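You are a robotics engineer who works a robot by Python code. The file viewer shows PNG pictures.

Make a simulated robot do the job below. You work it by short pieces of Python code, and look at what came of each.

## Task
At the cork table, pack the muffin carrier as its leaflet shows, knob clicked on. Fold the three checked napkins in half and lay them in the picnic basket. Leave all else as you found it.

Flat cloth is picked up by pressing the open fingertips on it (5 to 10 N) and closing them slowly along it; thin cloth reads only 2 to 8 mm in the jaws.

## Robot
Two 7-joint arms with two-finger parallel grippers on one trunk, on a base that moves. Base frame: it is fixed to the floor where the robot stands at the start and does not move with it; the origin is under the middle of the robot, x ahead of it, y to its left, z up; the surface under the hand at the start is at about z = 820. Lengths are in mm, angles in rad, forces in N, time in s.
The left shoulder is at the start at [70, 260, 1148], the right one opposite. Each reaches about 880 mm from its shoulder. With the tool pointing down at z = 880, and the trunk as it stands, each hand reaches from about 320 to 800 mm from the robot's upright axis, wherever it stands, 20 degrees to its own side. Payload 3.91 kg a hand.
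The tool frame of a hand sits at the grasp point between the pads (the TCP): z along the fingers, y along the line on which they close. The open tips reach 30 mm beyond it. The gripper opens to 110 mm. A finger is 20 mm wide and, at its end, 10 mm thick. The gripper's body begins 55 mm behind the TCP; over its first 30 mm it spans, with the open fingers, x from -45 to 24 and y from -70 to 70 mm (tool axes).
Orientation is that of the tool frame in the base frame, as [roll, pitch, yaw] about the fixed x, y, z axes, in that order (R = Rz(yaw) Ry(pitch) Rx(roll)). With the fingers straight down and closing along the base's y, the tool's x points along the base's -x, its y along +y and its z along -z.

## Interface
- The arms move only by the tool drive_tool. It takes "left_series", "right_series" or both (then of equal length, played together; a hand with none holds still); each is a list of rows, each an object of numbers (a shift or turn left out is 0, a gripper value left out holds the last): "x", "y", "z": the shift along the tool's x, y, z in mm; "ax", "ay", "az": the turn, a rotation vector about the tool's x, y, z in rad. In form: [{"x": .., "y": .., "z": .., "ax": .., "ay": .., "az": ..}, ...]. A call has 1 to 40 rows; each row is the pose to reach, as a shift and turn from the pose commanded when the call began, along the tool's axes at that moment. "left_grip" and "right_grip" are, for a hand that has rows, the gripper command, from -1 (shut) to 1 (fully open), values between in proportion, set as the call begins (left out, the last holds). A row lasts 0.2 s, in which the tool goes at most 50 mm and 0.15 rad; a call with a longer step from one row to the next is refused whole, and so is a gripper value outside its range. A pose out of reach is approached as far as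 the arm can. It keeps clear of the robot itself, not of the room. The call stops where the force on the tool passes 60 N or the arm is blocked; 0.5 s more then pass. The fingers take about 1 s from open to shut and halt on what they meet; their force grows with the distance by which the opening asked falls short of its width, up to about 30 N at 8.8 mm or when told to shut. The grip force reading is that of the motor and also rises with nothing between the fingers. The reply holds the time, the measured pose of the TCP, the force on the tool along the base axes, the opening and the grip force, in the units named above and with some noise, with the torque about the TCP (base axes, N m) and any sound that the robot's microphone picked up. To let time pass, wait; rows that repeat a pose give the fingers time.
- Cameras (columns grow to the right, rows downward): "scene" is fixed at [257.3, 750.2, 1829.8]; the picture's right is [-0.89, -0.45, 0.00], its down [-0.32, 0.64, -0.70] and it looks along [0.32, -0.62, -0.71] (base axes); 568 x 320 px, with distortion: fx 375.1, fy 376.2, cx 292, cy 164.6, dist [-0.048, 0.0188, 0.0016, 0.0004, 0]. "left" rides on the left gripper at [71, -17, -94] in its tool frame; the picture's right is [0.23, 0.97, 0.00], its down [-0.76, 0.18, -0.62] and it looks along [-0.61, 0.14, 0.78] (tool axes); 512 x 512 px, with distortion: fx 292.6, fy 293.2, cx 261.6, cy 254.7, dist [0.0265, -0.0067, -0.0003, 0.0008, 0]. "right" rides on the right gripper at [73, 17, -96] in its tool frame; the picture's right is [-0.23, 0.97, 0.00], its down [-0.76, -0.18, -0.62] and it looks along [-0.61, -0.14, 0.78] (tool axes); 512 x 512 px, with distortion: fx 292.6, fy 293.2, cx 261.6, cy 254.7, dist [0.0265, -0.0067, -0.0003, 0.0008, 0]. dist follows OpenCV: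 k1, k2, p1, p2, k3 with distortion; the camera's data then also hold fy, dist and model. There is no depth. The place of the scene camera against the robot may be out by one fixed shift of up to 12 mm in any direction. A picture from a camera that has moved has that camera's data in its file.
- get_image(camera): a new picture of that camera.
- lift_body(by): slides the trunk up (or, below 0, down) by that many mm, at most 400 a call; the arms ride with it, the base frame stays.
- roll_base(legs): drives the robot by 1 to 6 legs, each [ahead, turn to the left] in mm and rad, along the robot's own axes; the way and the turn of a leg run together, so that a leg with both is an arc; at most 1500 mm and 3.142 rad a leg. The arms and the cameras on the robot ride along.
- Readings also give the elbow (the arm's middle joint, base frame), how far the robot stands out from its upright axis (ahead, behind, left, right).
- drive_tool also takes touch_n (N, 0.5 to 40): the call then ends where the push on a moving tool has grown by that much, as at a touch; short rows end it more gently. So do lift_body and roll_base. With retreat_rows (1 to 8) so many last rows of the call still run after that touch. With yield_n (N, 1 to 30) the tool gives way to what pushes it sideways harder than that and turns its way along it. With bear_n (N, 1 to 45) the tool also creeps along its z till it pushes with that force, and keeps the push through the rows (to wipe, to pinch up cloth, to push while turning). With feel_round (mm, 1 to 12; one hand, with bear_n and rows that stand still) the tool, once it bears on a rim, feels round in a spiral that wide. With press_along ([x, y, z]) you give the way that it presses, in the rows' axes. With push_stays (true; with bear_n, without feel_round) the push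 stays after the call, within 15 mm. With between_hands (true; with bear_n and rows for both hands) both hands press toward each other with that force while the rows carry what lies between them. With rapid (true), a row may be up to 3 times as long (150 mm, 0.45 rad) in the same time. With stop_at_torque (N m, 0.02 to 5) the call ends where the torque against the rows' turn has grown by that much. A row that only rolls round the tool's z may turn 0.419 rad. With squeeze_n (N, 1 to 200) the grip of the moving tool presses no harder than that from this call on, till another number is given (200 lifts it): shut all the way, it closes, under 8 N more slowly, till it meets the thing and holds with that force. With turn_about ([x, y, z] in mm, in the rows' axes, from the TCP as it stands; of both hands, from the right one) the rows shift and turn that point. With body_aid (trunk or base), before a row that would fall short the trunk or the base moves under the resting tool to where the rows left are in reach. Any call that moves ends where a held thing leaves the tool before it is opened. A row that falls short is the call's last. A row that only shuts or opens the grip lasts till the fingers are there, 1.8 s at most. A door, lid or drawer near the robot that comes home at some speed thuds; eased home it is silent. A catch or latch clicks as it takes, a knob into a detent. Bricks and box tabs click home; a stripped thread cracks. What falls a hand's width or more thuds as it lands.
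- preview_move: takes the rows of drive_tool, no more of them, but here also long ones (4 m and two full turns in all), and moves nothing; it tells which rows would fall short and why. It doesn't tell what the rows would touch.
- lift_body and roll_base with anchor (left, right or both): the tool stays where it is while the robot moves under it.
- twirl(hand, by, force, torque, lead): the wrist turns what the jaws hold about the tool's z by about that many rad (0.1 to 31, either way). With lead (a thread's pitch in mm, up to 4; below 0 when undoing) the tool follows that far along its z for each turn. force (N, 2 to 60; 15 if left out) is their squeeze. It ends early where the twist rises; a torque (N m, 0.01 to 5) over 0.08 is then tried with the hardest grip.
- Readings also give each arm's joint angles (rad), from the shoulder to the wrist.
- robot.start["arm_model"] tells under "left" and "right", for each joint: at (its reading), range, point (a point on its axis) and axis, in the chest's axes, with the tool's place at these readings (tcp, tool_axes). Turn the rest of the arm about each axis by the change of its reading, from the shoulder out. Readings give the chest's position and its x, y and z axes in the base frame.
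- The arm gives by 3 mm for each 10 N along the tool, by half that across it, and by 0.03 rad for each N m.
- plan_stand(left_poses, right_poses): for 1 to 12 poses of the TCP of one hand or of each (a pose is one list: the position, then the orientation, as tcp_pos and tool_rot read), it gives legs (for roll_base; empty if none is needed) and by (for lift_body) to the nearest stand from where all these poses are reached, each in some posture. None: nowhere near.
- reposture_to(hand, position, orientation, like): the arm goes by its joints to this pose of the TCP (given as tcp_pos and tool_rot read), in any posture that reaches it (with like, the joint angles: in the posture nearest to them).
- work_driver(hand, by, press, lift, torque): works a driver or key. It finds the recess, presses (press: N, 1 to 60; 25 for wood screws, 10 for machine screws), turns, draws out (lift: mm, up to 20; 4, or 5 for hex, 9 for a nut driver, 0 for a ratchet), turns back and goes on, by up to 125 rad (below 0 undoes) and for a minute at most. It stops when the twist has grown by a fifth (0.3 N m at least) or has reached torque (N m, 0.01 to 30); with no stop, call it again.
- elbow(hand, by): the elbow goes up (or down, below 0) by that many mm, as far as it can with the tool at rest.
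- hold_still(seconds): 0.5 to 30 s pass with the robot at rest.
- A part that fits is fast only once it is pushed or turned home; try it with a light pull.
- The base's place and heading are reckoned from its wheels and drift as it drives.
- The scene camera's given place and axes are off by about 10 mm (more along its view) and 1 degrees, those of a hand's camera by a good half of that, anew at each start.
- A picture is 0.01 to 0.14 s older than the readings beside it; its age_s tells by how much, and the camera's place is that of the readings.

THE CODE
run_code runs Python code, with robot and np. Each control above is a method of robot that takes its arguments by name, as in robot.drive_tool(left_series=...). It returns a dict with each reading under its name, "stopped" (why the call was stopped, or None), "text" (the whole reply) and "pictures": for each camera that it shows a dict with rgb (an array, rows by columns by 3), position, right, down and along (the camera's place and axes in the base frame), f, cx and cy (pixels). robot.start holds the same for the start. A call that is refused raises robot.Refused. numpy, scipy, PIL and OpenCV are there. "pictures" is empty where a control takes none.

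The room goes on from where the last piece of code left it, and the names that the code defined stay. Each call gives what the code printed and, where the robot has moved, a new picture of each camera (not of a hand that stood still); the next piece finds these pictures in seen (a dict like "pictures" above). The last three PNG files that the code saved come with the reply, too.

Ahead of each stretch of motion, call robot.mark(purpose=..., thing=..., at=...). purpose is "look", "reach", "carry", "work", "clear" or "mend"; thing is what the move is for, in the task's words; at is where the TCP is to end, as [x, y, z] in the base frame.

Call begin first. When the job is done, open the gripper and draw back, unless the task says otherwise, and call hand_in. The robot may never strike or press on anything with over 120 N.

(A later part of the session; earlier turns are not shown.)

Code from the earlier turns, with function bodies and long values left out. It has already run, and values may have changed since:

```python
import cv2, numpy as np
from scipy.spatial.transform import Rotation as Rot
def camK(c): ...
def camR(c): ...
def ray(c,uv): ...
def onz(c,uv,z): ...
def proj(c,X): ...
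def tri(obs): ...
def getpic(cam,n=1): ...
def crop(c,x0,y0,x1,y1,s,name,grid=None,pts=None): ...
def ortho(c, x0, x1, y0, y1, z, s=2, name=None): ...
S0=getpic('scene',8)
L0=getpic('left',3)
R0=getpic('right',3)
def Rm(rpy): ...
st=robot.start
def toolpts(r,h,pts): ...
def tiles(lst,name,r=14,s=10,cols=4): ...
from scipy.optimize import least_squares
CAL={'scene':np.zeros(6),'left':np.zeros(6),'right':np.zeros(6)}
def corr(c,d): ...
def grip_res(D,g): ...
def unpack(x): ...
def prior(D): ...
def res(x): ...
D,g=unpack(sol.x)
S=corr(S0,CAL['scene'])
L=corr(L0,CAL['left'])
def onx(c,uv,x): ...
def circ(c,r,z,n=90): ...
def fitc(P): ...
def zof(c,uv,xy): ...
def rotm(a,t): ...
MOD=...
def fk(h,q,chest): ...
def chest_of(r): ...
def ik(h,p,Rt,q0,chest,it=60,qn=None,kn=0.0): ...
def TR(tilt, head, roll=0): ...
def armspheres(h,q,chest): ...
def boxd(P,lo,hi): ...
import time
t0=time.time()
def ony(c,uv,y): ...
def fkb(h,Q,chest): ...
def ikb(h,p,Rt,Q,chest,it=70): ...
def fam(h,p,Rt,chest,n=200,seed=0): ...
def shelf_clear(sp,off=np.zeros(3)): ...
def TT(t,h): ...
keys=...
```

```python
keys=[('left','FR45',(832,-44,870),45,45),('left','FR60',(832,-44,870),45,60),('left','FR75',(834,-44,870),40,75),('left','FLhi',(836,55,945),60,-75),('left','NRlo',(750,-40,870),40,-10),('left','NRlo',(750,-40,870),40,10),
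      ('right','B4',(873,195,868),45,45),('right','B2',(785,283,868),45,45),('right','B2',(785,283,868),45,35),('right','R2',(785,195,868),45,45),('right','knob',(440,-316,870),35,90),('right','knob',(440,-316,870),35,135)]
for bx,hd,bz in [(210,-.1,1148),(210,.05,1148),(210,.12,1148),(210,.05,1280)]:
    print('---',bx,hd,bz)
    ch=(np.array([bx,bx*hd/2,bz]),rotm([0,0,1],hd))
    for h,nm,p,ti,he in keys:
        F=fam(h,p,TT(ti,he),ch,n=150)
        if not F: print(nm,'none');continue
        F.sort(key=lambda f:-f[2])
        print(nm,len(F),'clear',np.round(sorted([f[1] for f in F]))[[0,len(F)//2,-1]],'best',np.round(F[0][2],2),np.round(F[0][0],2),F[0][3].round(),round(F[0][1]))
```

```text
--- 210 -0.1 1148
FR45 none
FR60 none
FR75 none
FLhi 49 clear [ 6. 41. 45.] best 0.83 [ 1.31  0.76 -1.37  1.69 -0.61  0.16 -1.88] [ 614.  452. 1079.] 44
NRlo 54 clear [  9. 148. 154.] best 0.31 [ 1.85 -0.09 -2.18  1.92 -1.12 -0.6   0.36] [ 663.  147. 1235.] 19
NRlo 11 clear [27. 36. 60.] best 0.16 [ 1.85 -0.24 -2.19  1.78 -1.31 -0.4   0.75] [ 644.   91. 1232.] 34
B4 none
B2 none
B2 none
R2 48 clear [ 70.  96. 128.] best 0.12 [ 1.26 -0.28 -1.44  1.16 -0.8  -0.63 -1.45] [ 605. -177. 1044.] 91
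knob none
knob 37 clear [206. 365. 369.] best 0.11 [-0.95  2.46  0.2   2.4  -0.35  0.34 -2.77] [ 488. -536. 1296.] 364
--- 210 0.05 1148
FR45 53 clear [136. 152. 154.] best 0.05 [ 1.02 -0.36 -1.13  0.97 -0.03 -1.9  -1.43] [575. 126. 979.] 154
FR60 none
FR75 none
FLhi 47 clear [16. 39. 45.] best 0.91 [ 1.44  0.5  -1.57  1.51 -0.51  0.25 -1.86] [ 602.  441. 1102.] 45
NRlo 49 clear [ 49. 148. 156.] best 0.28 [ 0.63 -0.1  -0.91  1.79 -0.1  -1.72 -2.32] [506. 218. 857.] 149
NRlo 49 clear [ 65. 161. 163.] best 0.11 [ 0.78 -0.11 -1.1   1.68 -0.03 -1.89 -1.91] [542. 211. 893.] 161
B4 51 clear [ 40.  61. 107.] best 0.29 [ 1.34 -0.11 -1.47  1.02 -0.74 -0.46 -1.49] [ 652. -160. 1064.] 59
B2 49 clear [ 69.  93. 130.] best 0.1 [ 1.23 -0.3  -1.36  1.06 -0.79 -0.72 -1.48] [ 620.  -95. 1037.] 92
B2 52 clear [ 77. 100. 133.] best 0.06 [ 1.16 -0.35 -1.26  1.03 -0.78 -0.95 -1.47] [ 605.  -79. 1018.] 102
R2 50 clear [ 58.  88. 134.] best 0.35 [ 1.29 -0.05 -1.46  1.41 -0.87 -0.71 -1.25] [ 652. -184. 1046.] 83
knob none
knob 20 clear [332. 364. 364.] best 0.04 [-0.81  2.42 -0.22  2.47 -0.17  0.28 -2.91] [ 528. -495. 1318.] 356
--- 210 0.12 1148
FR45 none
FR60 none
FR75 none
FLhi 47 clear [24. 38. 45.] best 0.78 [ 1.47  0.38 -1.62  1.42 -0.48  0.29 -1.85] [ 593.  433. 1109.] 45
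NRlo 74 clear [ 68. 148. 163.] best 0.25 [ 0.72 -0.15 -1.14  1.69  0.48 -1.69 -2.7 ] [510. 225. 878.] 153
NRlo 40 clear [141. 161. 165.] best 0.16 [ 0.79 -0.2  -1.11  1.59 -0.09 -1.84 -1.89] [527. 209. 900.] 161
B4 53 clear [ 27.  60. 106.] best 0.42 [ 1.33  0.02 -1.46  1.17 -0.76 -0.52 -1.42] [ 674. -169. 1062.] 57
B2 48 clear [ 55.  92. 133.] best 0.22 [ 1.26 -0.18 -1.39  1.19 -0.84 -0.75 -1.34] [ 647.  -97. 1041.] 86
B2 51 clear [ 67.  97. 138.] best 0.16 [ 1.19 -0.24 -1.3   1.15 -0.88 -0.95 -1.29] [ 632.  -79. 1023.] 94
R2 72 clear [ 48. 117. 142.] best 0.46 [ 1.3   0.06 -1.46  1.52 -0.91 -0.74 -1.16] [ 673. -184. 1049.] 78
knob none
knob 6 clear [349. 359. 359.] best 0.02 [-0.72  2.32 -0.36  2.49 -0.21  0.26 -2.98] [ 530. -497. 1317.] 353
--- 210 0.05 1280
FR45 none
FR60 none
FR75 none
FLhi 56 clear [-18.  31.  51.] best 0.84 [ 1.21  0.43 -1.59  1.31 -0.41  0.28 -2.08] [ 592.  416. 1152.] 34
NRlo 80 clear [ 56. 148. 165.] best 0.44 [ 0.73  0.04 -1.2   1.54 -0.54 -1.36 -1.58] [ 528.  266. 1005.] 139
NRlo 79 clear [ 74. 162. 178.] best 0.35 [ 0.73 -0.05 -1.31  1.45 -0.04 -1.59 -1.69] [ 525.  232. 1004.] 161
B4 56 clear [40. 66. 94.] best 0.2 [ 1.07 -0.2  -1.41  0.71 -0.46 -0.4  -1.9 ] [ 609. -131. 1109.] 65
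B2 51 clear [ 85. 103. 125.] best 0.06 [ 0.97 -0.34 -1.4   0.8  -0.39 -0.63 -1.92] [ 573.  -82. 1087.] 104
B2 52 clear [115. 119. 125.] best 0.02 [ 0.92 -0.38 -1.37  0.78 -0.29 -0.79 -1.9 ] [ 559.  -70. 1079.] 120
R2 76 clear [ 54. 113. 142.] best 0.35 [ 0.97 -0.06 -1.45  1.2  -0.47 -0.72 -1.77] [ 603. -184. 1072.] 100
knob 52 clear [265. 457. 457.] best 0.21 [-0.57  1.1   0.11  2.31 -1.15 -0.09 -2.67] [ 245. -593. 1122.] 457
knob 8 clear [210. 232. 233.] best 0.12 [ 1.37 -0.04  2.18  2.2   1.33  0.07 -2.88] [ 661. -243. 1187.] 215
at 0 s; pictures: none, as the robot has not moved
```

```python
def rpy(Rt): return Rot.from_matrix(Rt).as_euler('xyz').tolist()
Rb=rotm([0,0,1],.08); tb=np.array([209.8,8.4,0])
ready={'left':(np.array([700,400,1000.]),TT(40,0)),'right':(np.array([690,20,1010.]),TT(45,45))}
LIKE={}
for h,(p,Rt) in ready.items():
    p0=Rb.T@(p-tb); R0_=Rb.T@Rt
    F=[f for f in fam(h,p0,R0_,chest_of(st),n=300) if f[0][0]>.8 and f[0][2]<0]
    F.sort(key=lambda f:-f[2])
    print(h,p0)
    for f in F[:60:10]: print('  ',np.round(f[0],2),round(f[2],2),f[3].round())
    LIKE[h]=(p0,R0_,F[0][0])
    q0=np.array(st[h+'_joint angles'])
    for s in np.linspace(0,1,9):
        q=q0+(F[0][0]-q0)*s; t,Rr,Ps,_=fk(h,q,chest_of(st)); print('     ',t.round(),Rr[:,2].round(2),Ps[3].round(),round(shelf_clear(armspheres(h,q,chest_of(st)))))
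```

```text
left [ 519.927  351.173 1000.   ]
   [ 1.92  1.09 -1.75  2.3  -1.25 -0.42 -0.49] 0.21 [ 261.  582. 1212.]
   [ 1.96  1.09 -1.8   2.3  -1.22 -0.42 -0.49] 0.21 [ 260.  581. 1219.]
   [ 2.15  1.05 -2.07  2.3  -1.08 -0.42 -0.49] 0.21 [ 255.  576. 1251.]
   [ 2.31  0.99 -2.32  2.3  -0.93 -0.41 -0.49] 0.21 [ 251.  565. 1284.]
   [ 1.89  1.1  -1.71  2.3  -1.27 -0.42 -0.49] 0.2 [ 262.  582. 1208.]
   [ 1.84  1.1  -1.64  2.3  -1.3  -0.42 -0.49] 0.16 [ 263.  583. 1200.]
      [ 492.  398. 1127.] [ 0. -0. -1.] [ 256.  481. 1395.] 221
      [ 444.  515. 1143.] [ 0.14  0.07 -0.99] [ 164.  535. 1392.] 290
      [ 391.  589. 1113.] [ 0.23  0.07 -0.97] [  90.  581. 1351.] 357
      [ 364.  612. 1052.] [ 0.29  0.03 -0.96] [  50.  614. 1285.] 395
      [374. 588. 989.] [ 0.34 -0.04 -0.94] [  51.  633. 1215.] 392
      [412. 532. 949.] [ 0.39 -0.1  -0.91] [  89.  639. 1161.] 361
      [458. 461. 941.] [ 0.45 -0.13 -0.88] [ 149.  631. 1140.] 328
      [495. 396. 961.] [ 0.53 -0.12 -0.84] [ 213.  612. 1158.] 299
      [ 520.  351. 1000.] [ 0.64 -0.05 -0.77] [ 261.  582. 1212.] 281
right [ 479.591  -26.812 1010.   ]
   [ 1.78  0.36 -1.54  2.31 -1.26 -0.53 -0.36] 0.2 [ 427. -365. 1223.]
   [ 1.83  0.36 -1.61  2.31 -1.18 -0.53 -0.36] 0.2 [ 423. -365. 1240.]
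   [ 1.95  0.35 -1.78  2.31 -1.01 -0.53 -0.36] 0.2 [ 413. -361. 1277.]
   [ 2.09  0.31 -1.98  2.31 -0.81 -0.53 -0.36] 0.2 [ 397. -347. 1320.]
   [ 2.26  0.2  -2.24  2.31 -0.51 -0.53 -0.36] 0.2 [ 371. -313. 1374.]
   [ 1.75  0.36 -1.51  2.31 -1.29 -0.53 -0.36] 0.17 [ 429. -365. 1215.]
      [ 438. -132. 1019.] [-0.  0. -1.] [ 323. -300. 1429.] 304
      [ 439. -113. 1002.] [ 0.05  0.04 -1.  ] [ 344. -307. 1407.] 309
      [440. -94. 991.] [ 0.11  0.09 -0.99] [ 363. -315. 1384.] 313
      [443. -76. 984.] [ 0.18  0.15 -0.97] [ 380. -322. 1359.] 317
      [446. -60. 981.] [ 0.24  0.22 -0.94] [ 394. -330. 1333.] 320
      [452. -47. 983.] [ 0.31  0.29 -0.91] [ 406. -339. 1307.] 323
      [459. -36. 989.] [ 0.38  0.35 -0.85] [ 416. -347. 1279.] 325
      [468. -29. 998.] [ 0.46  0.41 -0.79] [ 423. -356. 1252.] 326
      [ 480.  -27. 1010.] [ 0.54  0.46 -0.71] [ 427. -365. 1223.] 326
at 0 s; pictures: none, as the robot has not moved
```

```python
last=dict(st)
def upd(r,show=True):
    global last
    for k,v in r.items():
        if k not in('pictures',): last[k]=v
    if show:
        print('t',r.get('t'),'stopped',r.get('stopped'))
        for h in('left','right'):
            if h+'_tcp_pos' in r: print(' ',h,r[h+'_tcp_pos'],r[h+'_tool_rot'],'F',r[h+'_ft_force'],'w',r[h+'_grip_width'],'gf',r[h+'_grasp_force'],'q',r.get(h+'_joint angles'),'el',r.get(h+'_elbow'))
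        known=('t:','left_','right_','trunk','robot x','stands','chest')
        ex=[l for l in r['text'].split('\n') if not l.startswith(known)]
        if ex: print('  ',ex)
    return r
robot.mark(purpose='reach',thing='blue muffin',at=[700,400,1000])
p0,R0_,q=LIKE['left']
try:
    upd(robot.reposture_to(hand='left',position=(p0+[0,0,10]).tolist(),orientation=rpy(R0_),like=[2.05,1.07,-1.93,2.3,-1.15,-.42,-.49]))
    robot.mark(purpose='reach',thing='blue muffin',at=[690,20,1010])
    p0,R0_,q=LIKE['right']
    upd(robot.reposture_to(hand='right',position=p0.tolist(),orientation=rpy(R0_),like=[1.83,.36,-1.61,2.31,-1.18,-.53,-.36]))
except robot.Refused as e: print('refused',e)
print(last['text'])
```

```text
t 5.7 stopped None
  left [519.6, 351.5, 1010.3] [3.14, -0.698, -0.08] F [-0.4, -0.1, -0.1] w 109.8 gf 0.1 q [2.096, 1.072, -1.948, 2.3, -1.164, -0.384, -0.482] el [254.0, 578.0, 1241.0]
  right [438.1, -130.7, 1018.7] [-3.142, 0.0, 3.142] F [0.0, 0.0, 0.3] w 109.8 gf 0.1 q [2.473, 0.157, -2.395, 2.112, -0.618, 0.492, -2.899] el [322.0, -299.0, 1429.0]
t 8.8 stopped None
  left [519.9, 351.5, 1009.9] [3.14, -0.698, -0.079] F [0.0, -0.2, -0.1] w 109.8 gf 0.0 q [2.093, 1.072, -1.948, 2.299, -1.162, -0.387, -0.483] el [255.0, 579.0, 1242.0]
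  right [479.2, -26.5, 1010.2] [-3.138, -0.785, 0.702] F [0.2, -0.1, 0.2] w 109.8 gf 0.0 q [1.852, 0.36, -1.644, 2.313, -1.152, -0.534, -0.36] el [421.0, -365.0, 1247.0]
t: 8.8
left_tcp_pos: [519.9, 351.5, 1009.9]
left_tool_rot: [3.14, -0.698, -0.079]
left_ft_force: [0.0, -0.2, -0.1]
left_torque: [0.02, -0.01, 0.0]
left_grip_width: 109.8
left_grasp_force: 0.0
left_joint angles: [2.093, 1.072, -1.948, 2.299, -1.162, -0.387, -0.483]
left_elbow: [255.0, 579.0, 1242.0]
right_tcp_pos: [479.2, -26.5, 1010.2]
right_tool_rot: [-3.138, -0.785, 0.702]
right_ft_force: [0.2, -0.1, 0.2]
right_torque: [0.0, 0.04, 0.01]
right_grip_width: 109.8
right_grasp_force: 0.0
right_joint angles: [1.852, 0.36, -1.644, 2.313, -1.152, -0.534, -0.36]
right_elbow: [421.0, -365.0, 1247.0]
trunk travel left (down, up): [-658.0, 282.0]
robot x, y, heading: [0.1, -0.3, -0.005]
stands out: [550.0, 280.0, 650.0, 430.0]
chest position: [0.2, 0.0, 1148.4]
chest axes: [[1.0, -0.0001, -0.0002], [0.0001, 1.0, 0.0], [0.0002, 0.0, 1.0]]
at 9 s; pictures: scene, right, left
```

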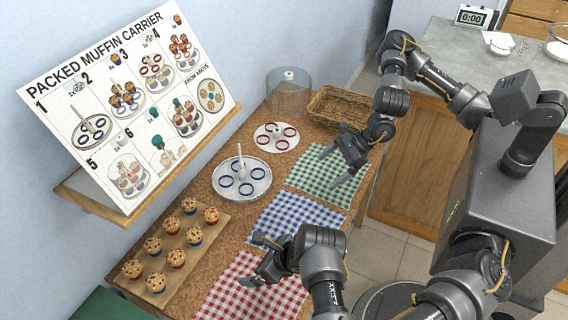

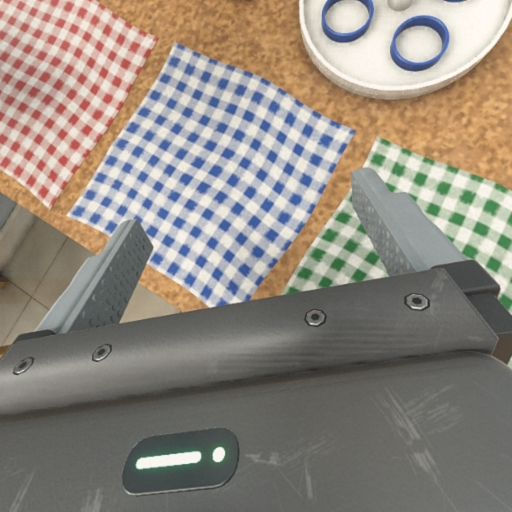

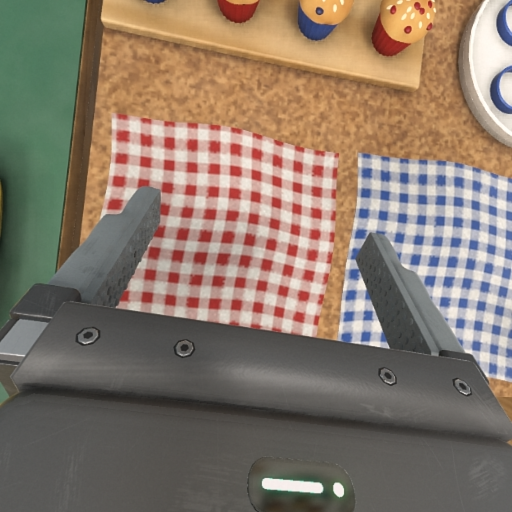

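```python
S1=getpic('scene',8); L1=getpic('left',2); R1=getpic('right',2)
STAND={0:np.zeros(3)}   # true = Rz(th) * told + (dx,dy)
def stand_T(s): return rotm([0,0,1],s[2]),np.array([s[0],s[1],0])
def cam_true(c,name,sid,D=None,ST=None):
    D=D or CAL; ST=ST or STAND
    c2=corr(c,D[name])
    if name!='scene':
        Rz,t=stand_T(ST[sid]); c2['position']=Rz@c2['position']+t
        for k in('right','down','along'): c2[k]=Rz@c2[k]
    return c2
def handmask(name):
    m=np.ones((512,512),np.uint8)
    if name=='left':
        for P in ([(0,512),(0,300),(20,275),(125,180),(165,180),(165,230),(120,305),(380,335),(348,255),(368,225),(395,232),(475,345),(512,400),(512,512)],): cv2.fillPoly(m,[np.array(P)],0)
    else:
        for P in ([(0,512),(0,335),(30,320),(120,212),(142,212),(160,247),(125,315),(380,270),(345,210),(345,162),(378,162),(480,255),(512,280),(512,512)],): cv2.fillPoly(m,[np.array(P)],0)
    return m
def scenemask(c,r):
    m=np.ones((320,568),np.uint8); ct=cam_true(c,'scene',0)
    for h in('left','right'):
        sp=armspheres(h,r[h+'_joint angles'],chest_of(r))
        ex=toolpts(r,h,[[0,55,10],[0,-55,10],[0,55,-30],[0,-55,-30],[0,45,-70],[0,-45,-70],[0,0,-80],[80,0,-100],[40,0,-120]])
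        for s in np.r_[sp,np.c_[ex,np.full(len(ex),40)]]:
            uv=proj(ct,s[:3]); d=(s[:3]-ct['position'])@ct['along']
            if d>50: cv2.circle(m,(int(uv[0]),int(uv[1])),int(375*(s[3]+8)/d),0,-1)
    return m
VIEWS=[dict(c=S0,n='scene',s=0,m=scenemask(S0,st)),dict(c=S1,n='scene',s=0,m=scenemask(S1,last)),dict(c=L0,n='left',s=0,m=handmask('left')),dict(c=R0,n='right',s=0,m=handmask('right')),dict(c=L1,n='left',s=0,m=handmask('left')),dict(c=R1,n='right',s=0,m=handmask('right'))]
GX0,GX1,GY0,GY1=380,960,-630,520
def flat(v,z=821):
    ct=cam_true(v['c'],v['n'],v['s'])
    XX,YY=np.meshgrid(np.arange(GX0,GX1),np.arange(GY0,GY1),indexing='ij')
    P=np.c_[XX.ravel(),YY.ravel(),np.full(XX.size,z)].astype(float)
    q=(P-ct['position'])@camR(ct).T; ok=(q[:,2]>10)&(np.abs(q[:,0])<1.05*q[:,2])&(np.abs(q[:,1])<1.05*q[:,2])
    x=q[:,0]/np.maximum(q[:,2],1);y=q[:,1]/np.maximum(q[:,2],1);r2=np.minimum(x*x+y*y,3);k1,k2,p1,p2,_=ct['dist']
    f=1+k1*r2+k2*r2*r2; u=ct['f']*(x*f+2*p1*x*y+p2*(r2+2*x*x))+ct['cx']; w=ct['fy']*(y*f+p1*(r2+2*y*y)+2*p2*x*y)+ct['cy']
    u=np.where(ok,u,-9).reshape(XX.shape).astype(np.float32);w=np.where(ok,w,-9).reshape(XX.shape).astype(np.float32)
    g=cv2.remap(ct['rgb'].astype(np.float32).mean(2),u,w,cv2.INTER_LINEAR); m=cv2.remap(v['m'],u,w,cv2.INTER_NEAREST)
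    g=cv2.GaussianBlur(g,(0,0),1.2)-cv2.GaussianBlur(g,(0,0),8)
    return g,m,ct
def freept(x,y):
    if not(405<x<935 and -375<y<490): return False
    if x>722 and y>130: return False
    if np.hypot(x-800,y+5)<140 or np.hypot(x-790,y+258)<120 or np.hypot(x-445,y+335)<60: return False
    if x>780 and -200<y<0: return False
    return True
def match(va,vb,fa,fb,sr=8,hw=18,thr=.75):
    out=[]
    for x in range(410,935,36):
        for y in range(-370,490,36):
            if not freept(x,y): continue
            i,j=x-GX0,y-GY0; H=hw+sr
            if i<H or i+H>=GX1-GX0 or j+H>=GY1-GY0: continue
            if not fa[1][i-hw:i+hw+1,j-hw:j+hw+1].all() or not fb[1][i-hw-3:i+hw+4,j-hw-3:j+hw+4].all(): continue
            r=cv2.matchTemplate(fb[0][i-H:i+H+1,j-H:j+H+1],fa[0][i-hw:i+hw+1,j-hw:j+hw+1],cv2.TM_CCOEFF_NORMED)
            a,b=np.unravel_index(r.argmax(),r.shape)
            if r[a,b]<thr or a in(0,2*sr) or b in(0,2*sr): continue
            da=.5*(r[a-1,b]-r[a+1,b])/(r[a-1,b]-2*r[a,b]+r[a+1,b]); db=.5*(r[a,b-1]-r[a,b+1])/(r[a,b-1]-2*r[a,b]+r[a,b+1])
            out.append(np.r_[proj(fa[2],[x,y,821]),proj(fb[2],[x+a+da-sr,y+b+db-sr,821]),1. if x<660 and y>-290 else 0.,a+da-sr,b+db-sr])
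    return np.array(out)
FL=[flat(v) for v in VIEWS]; M={}
for i in range(len(VIEWS)):
    for j in range(max(i+1,2),len(VIEWS)):
        m=match(VIEWS[i],VIEWS[j],FL[i],FL[j])
        if len(m)>2: M[i,j]=m; print(i,j,len(m),m[:,5:].mean(0),m[:,5:].std(0))
def onzb(c,uv,z):
    p=cv2.undistortPoints(np.array(uv,float)[:,None].copy(),camK(c),np.array(c['dist'],float))[:,0]
    d=np.c_[p,np.ones(len(p))]@camR(c); o=np.array(c['position']); return o+d*((z-o[2])/d[:,2])[:,None]
EXTRA=[]
def BA(free_stands=()):
    global ZT,GP
    def up(x):
        D,g=unpack(x); ST=dict(STAND)
        for k,s in enumerate(free_stands): ST[s]=x[25+3*k:28+3*k]
        return D,g,ST,x[24]
    def res(x,rep=False):
        D,g,ST,zt=up(x); out=[grip_res(D,g),prior(D),[(zt-820)/3]]
        C=[cam_true(v['c'],v['n'],v['s'],D,ST) for v in VIEWS]
        for (i,j),m in M.items():
            z=zt+m[:,4]*1.5; e=(onzb(C[i],m[:,:2],z)-onzb(C[j],m[:,2:4],z))[:,:2]
            if rep: print(i,j,len(m),e.mean(0).round(2),e.std(0).round(2))
            out.append(e.ravel()/(.7*np.sqrt(max(1,len(m)/8))))
        for f in EXTRA: out.append(f(D,ST))
        return np.concatenate(out)
    x0=np.r_[CAL['scene'],CAL['left'],CAL['right'],GP,ZT,np.concatenate([STAND[s] for s in free_stands]+[[]])]
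    sol=least_squares(res,x0,x_scale='jac',loss='soft_l1',f_scale=2)
    D,GP,ST,ZT=up(sol.x); CAL.update(D); STAND.update(ST); res(sol.x,True); print(CAL,GP,ZT,STAND)
GP=g.copy(); ZT=820.
EXTRA.append(lambda D,ST:np.r_[proj(corr(S0,D['scene']),toolpts(st,'right',[0,63,30]))-(349,166.7),proj(corr(S0,D['scene']),toolpts(st,'left',[0,63,30]))-(245.5,288.8)])
BA()
crop(S1,300,150,568,320,5,'c1.png',10)
ortho(cam_true(S1,'scene',0),370,980,-700,540,821,1.3,'o1.png')
```

```text
0 2 14 [ 1.676 -2.02 ] [1.07  0.307]
0 3 5 [-1.193 -0.481] [0.984 0.717]
0 4 10 [-0.947 -3.177] [1.695 0.562]
0 5 7 [-2.419 -4.571] [0.88  0.886]
1 2 10 [ 0.802 -2.057] [0.38  0.327]
1 3 11 [-1.034 -1.987] [1.04  0.677]
1 4 14 [-1.68  -1.842] [0.797 1.981]
1 5 15 [-4.685  0.413] [1.002 1.999]
2 4 42 [-2.018 -0.407] [0.657 1.024]
2 5 41 [-5.861 -2.302] [0.59  0.987]
3 4 3 [2.383 4.224] [0.301 0.03 ]
3 5 9 [-2.24   2.759] [0.305 0.441]
4 5 41 [-4.491 -2.374] [0.338 0.656]
0 2 14 [-0.05 -0.11] [0.16 0.18]
0 3 5 [ 0.02 -0.01] [0.31 0.43]
0 4 10 [-0.05  0.17] [0.25 0.26]
0 5 7 [0.03 0.19] [0.18 0.27]
1 2 10 [-0.08 -0.1 ] [0.2  0.24]
1 3 11 [0.13 0.24] [0.26 0.29]
1 4 14 [-0.09 -0.05] [0.28 0.34]
1 5 15 [ 0.07 -0.34] [0.36 0.63]
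2 4 42 [-0.07  0.  ] [0.26 0.55]
2 5 41 [ 0.26 -0.16] [0.17 0.54]
3 4 3 [-0.73 -0.32] [0.25 0.34]
3 5 9 [0.16 0.3 ] [0.18 0.44]
4 5 41 [ 0.44 -0.28] [0.3  0.75]
{'scene': array([-16.123, -19.771,   7.768,   0.019,  -0.042,  -0.001]), 'left': array([  0.669,  -5.134, -13.578,  -0.001,   0.014,  -0.007]), 'right': array([ 6.17 ,  4.264, -7.506, -0.009, -0.017, -0.014])} [  9.811  23.147 -63.589  24.89   45.387  29.193] 818.9104996215851 {0: array([0., 0., 0.])}
at 9 s; pictures: c1.png, o1.png
```

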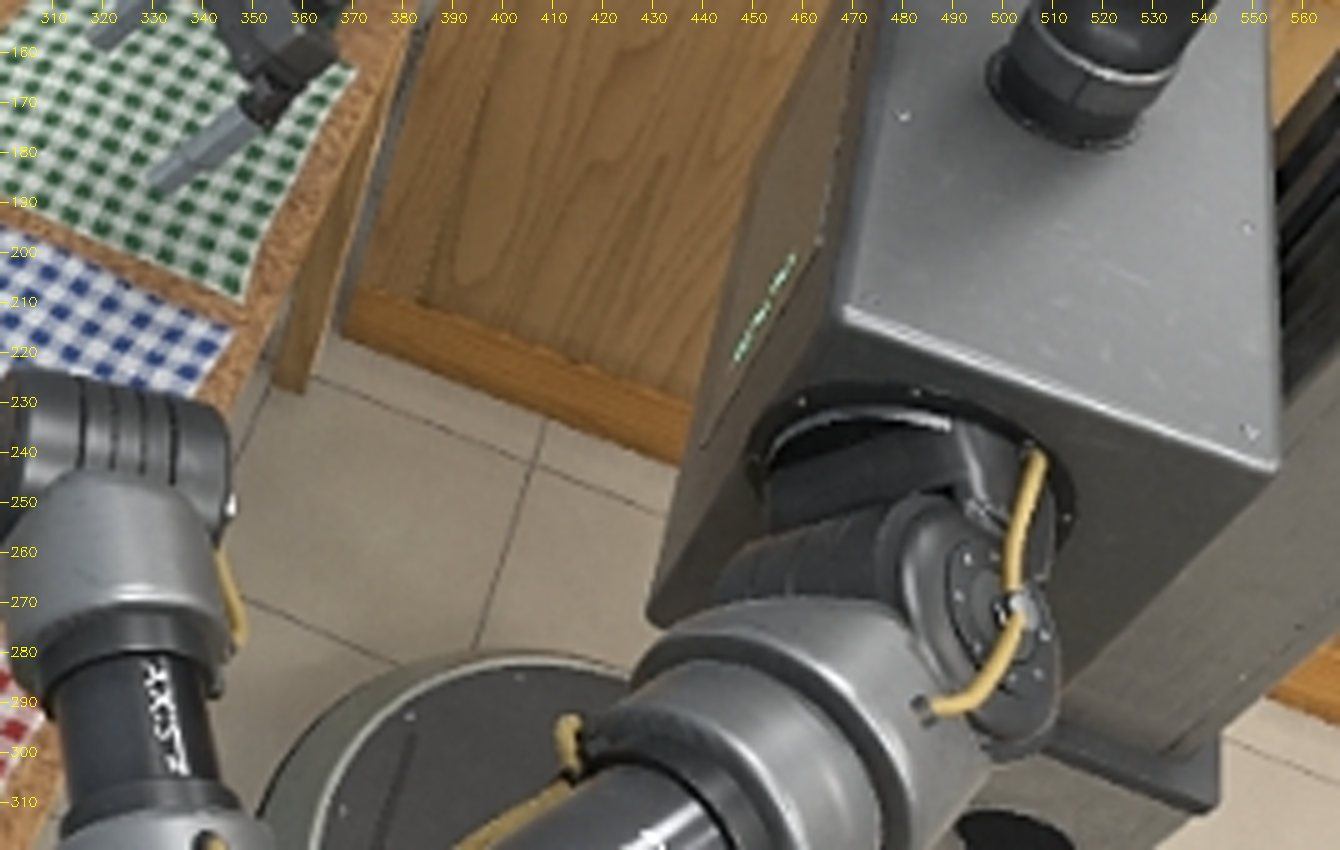

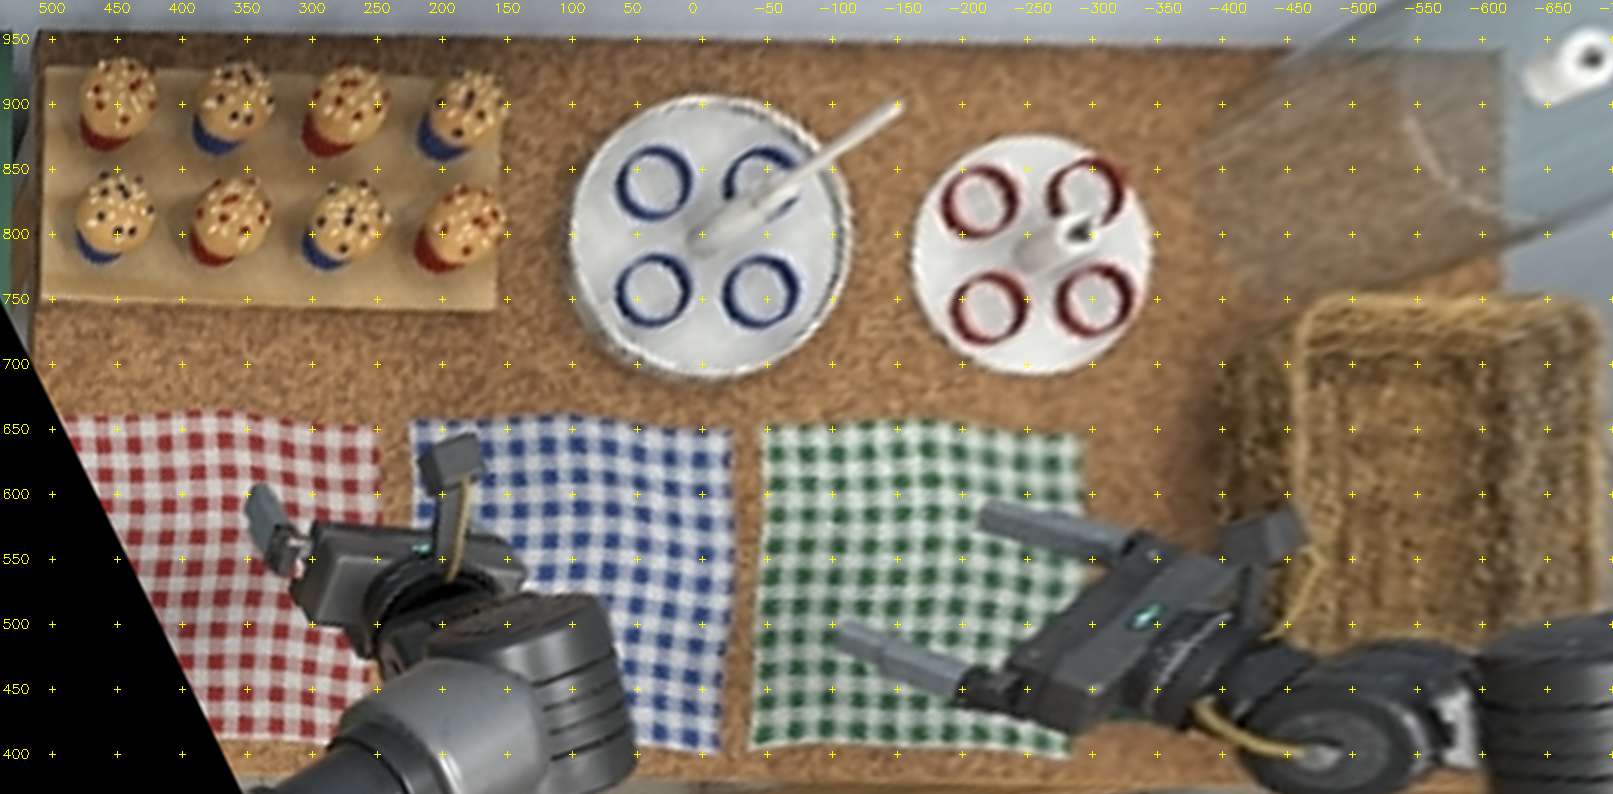

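```python
robot.mark(purpose='reach',thing='blue muffin',at=[690,20,1010])
r=upd(robot.roll_base(legs=[[210,0.08]]))
print(r['text'])
```

```text
t 11.1 stopped None
  left [703.0, 396.3, 1010.4] [3.14, -0.698, -0.005] F [-0.4, -0.2, 0.2] w 109.8 gf 0.0 q [2.093, 1.072, -1.948, 2.299, -1.162, -0.387, -0.483] el [423.0, 604.0, 1242.0]
  right [690.9, 16.5, 1010.2] [3.142, -0.785, 0.778] F [0.4, 0.3, 0.2] w 109.8 gf 0.1 q [1.85, 0.36, -1.646, 2.309, -1.152, -0.534, -0.365] el [658.0, -325.0, 1247.0]
t: 11.1
left_tcp_pos: [703.0, 396.3, 1010.4]
left_tool_rot: [3.14, -0.698, -0.005]
left_ft_force: [-0.4, -0.2, 0.2]
left_torque: [0.02, -0.02, -0.01]
left_grip_width: 109.8
left_grasp_force: 0.0
left_joint angles: [2.093, 1.072, -1.948, 2.299, -1.162, -0.387, -0.483]
left_elbow: [423.0, 604.0, 1242.0]
right_tcp_pos: [690.9, 16.5, 1010.2]
right_tool_rot: [3.142, -0.785, 0.778]
right_ft_force: [0.4, 0.3, 0.2]
right_torque: [-0.02, 0.06, 0.0]
right_grip_width: 109.8
right_grasp_force: 0.1
right_joint angles: [1.85, 0.36, -1.646, 2.309, -1.152, -0.534, -0.365]
right_elbow: [658.0, -325.0, 1247.0]
trunk travel left (down, up): [-659.0, 281.0]
robot x, y, heading: [211.2, 6.1, 0.078]
stands out: [550.0, 280.0, 650.0, 430.0]
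chest position: [210.5, 7.7, 1148.4]
chest axes: [[0.9973, 0.0733, 0.0006], [-0.0733, 0.9973, 0.0001], [-0.0006, -0.0001, 1.0]]
at 11 s; pictures: scene, right, left
```

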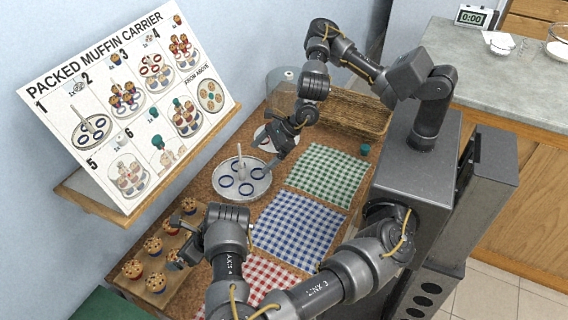

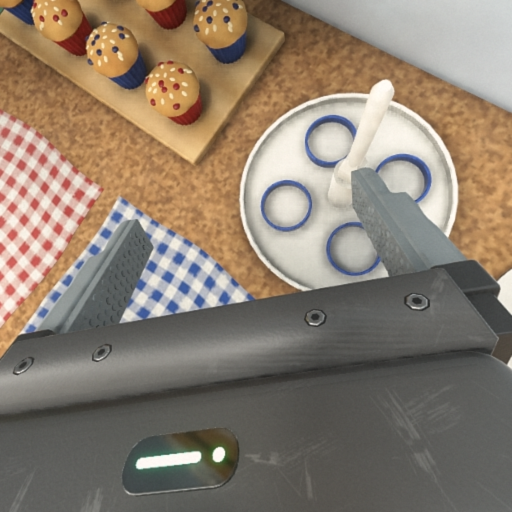

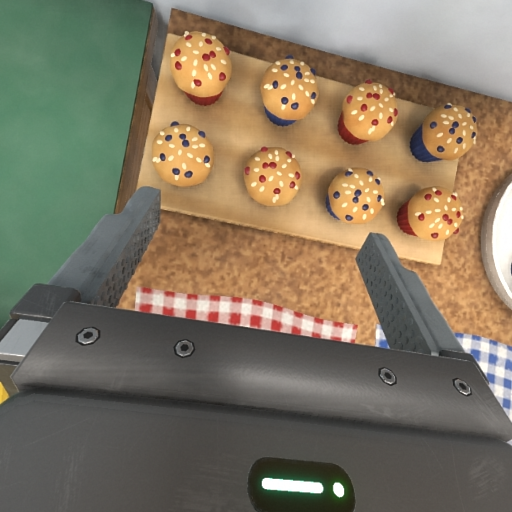

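```python
S2=getpic('scene',4); L2=getpic('left',2); R2=getpic('right',2)
STAND[1]=np.zeros(3); SID=1
def addviews(vs,sr=8):
    global FL
    n0=len(VIEWS); VIEWS.extend(vs); FL=FL[:n0]+[flat(v) for v in vs]
    for j in range(n0,len(VIEWS)):
        for i in range(j):
            m=match(VIEWS[i],VIEWS[j],FL[i],FL[j],sr=sr)
            if len(m)>2: M[i,j]=m
FL=[flat(v) for v in VIEWS]
addviews([dict(c=L2,n='left',s=1,m=handmask('left')),dict(c=R2,n='right',s=1,m=handmask('right'))])
BA([1])
l2=cam_true(L2,'left',1); r2=cam_true(R2,'right',1); s1=cam_true(S1,'scene',0)
crop(R2,230,70,470,300,6,'c1.png',10)
crop(R2,0,0,290,170,5,'c2.png',10)
crop(L2,140,20,490,270,4,'c3.png',10)
```

```text
0 2 14 [-0.06 -0.16] [0.18 0.19]
0 3 5 [ 0.06 -0.1 ] [0.33 0.43]
0 4 10 [-0.06  0.07] [0.26 0.24]
0 5 7 [-0.13  0.56] [0.19 0.23]
1 2 10 [-0.12 -0.12] [0.21 0.25]
1 3 11 [0.1  0.21] [0.28 0.25]
1 4 14 [-0.03 -0.16] [0.23 0.37]
1 5 15 [ 0.09 -0.14] [0.3  0.62]
2 4 42 [-0.1  -0.08] [0.3  0.53]
2 5 41 [0.06 0.31] [0.15 0.54]
3 4 3 [-0.49 -0.49] [0.26 0.33]
3 5 9 [0.15 0.49] [0.18 0.45]
4 5 41 [0.32 0.26] [0.25 0.72]
0 6 5 [-0.11  0.29] [0.28 0.17]
1 6 6 [-0.12  0.25] [0.26 0.17]
2 6 7 [-0.05  0.06] [0.31 0.54]
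4 6 7 [-0.31  0.22] [0.33 0.06]
0 7 5 [ 0.19 -0.37] [0.19 0.64]
1 7 8 [ 0.18 -0.38] [0.17 0.51]
2 7 15 [ 0.17 -0.33] [0.68 0.94]
4 7 24 [ 0.13 -0.19] [0.35 0.67]
5 7 14 [-0.09  0.26] [0.63 0.1 ]
6 7 6 [ 0.34 -0.93] [0.19 0.6 ]
{'scene': array([-15.656, -19.116,   8.042,   0.018,  -0.042,  -0.001]), 'left': array([  0.543,  -5.544, -13.563,  -0.   ,   0.014,  -0.008]), 'right': array([ 6.385,  3.898, -7.411, -0.009, -0.017, -0.015])} [  9.841  22.809 -62.975  25.132  45.827  29.556] 818.9538182695194 {0: array([0., 0., 0.]), 1: array([ 0.654, -0.608, -0.002])}
at 11 s; pictures: c1.png, c2.png, c3.png
```

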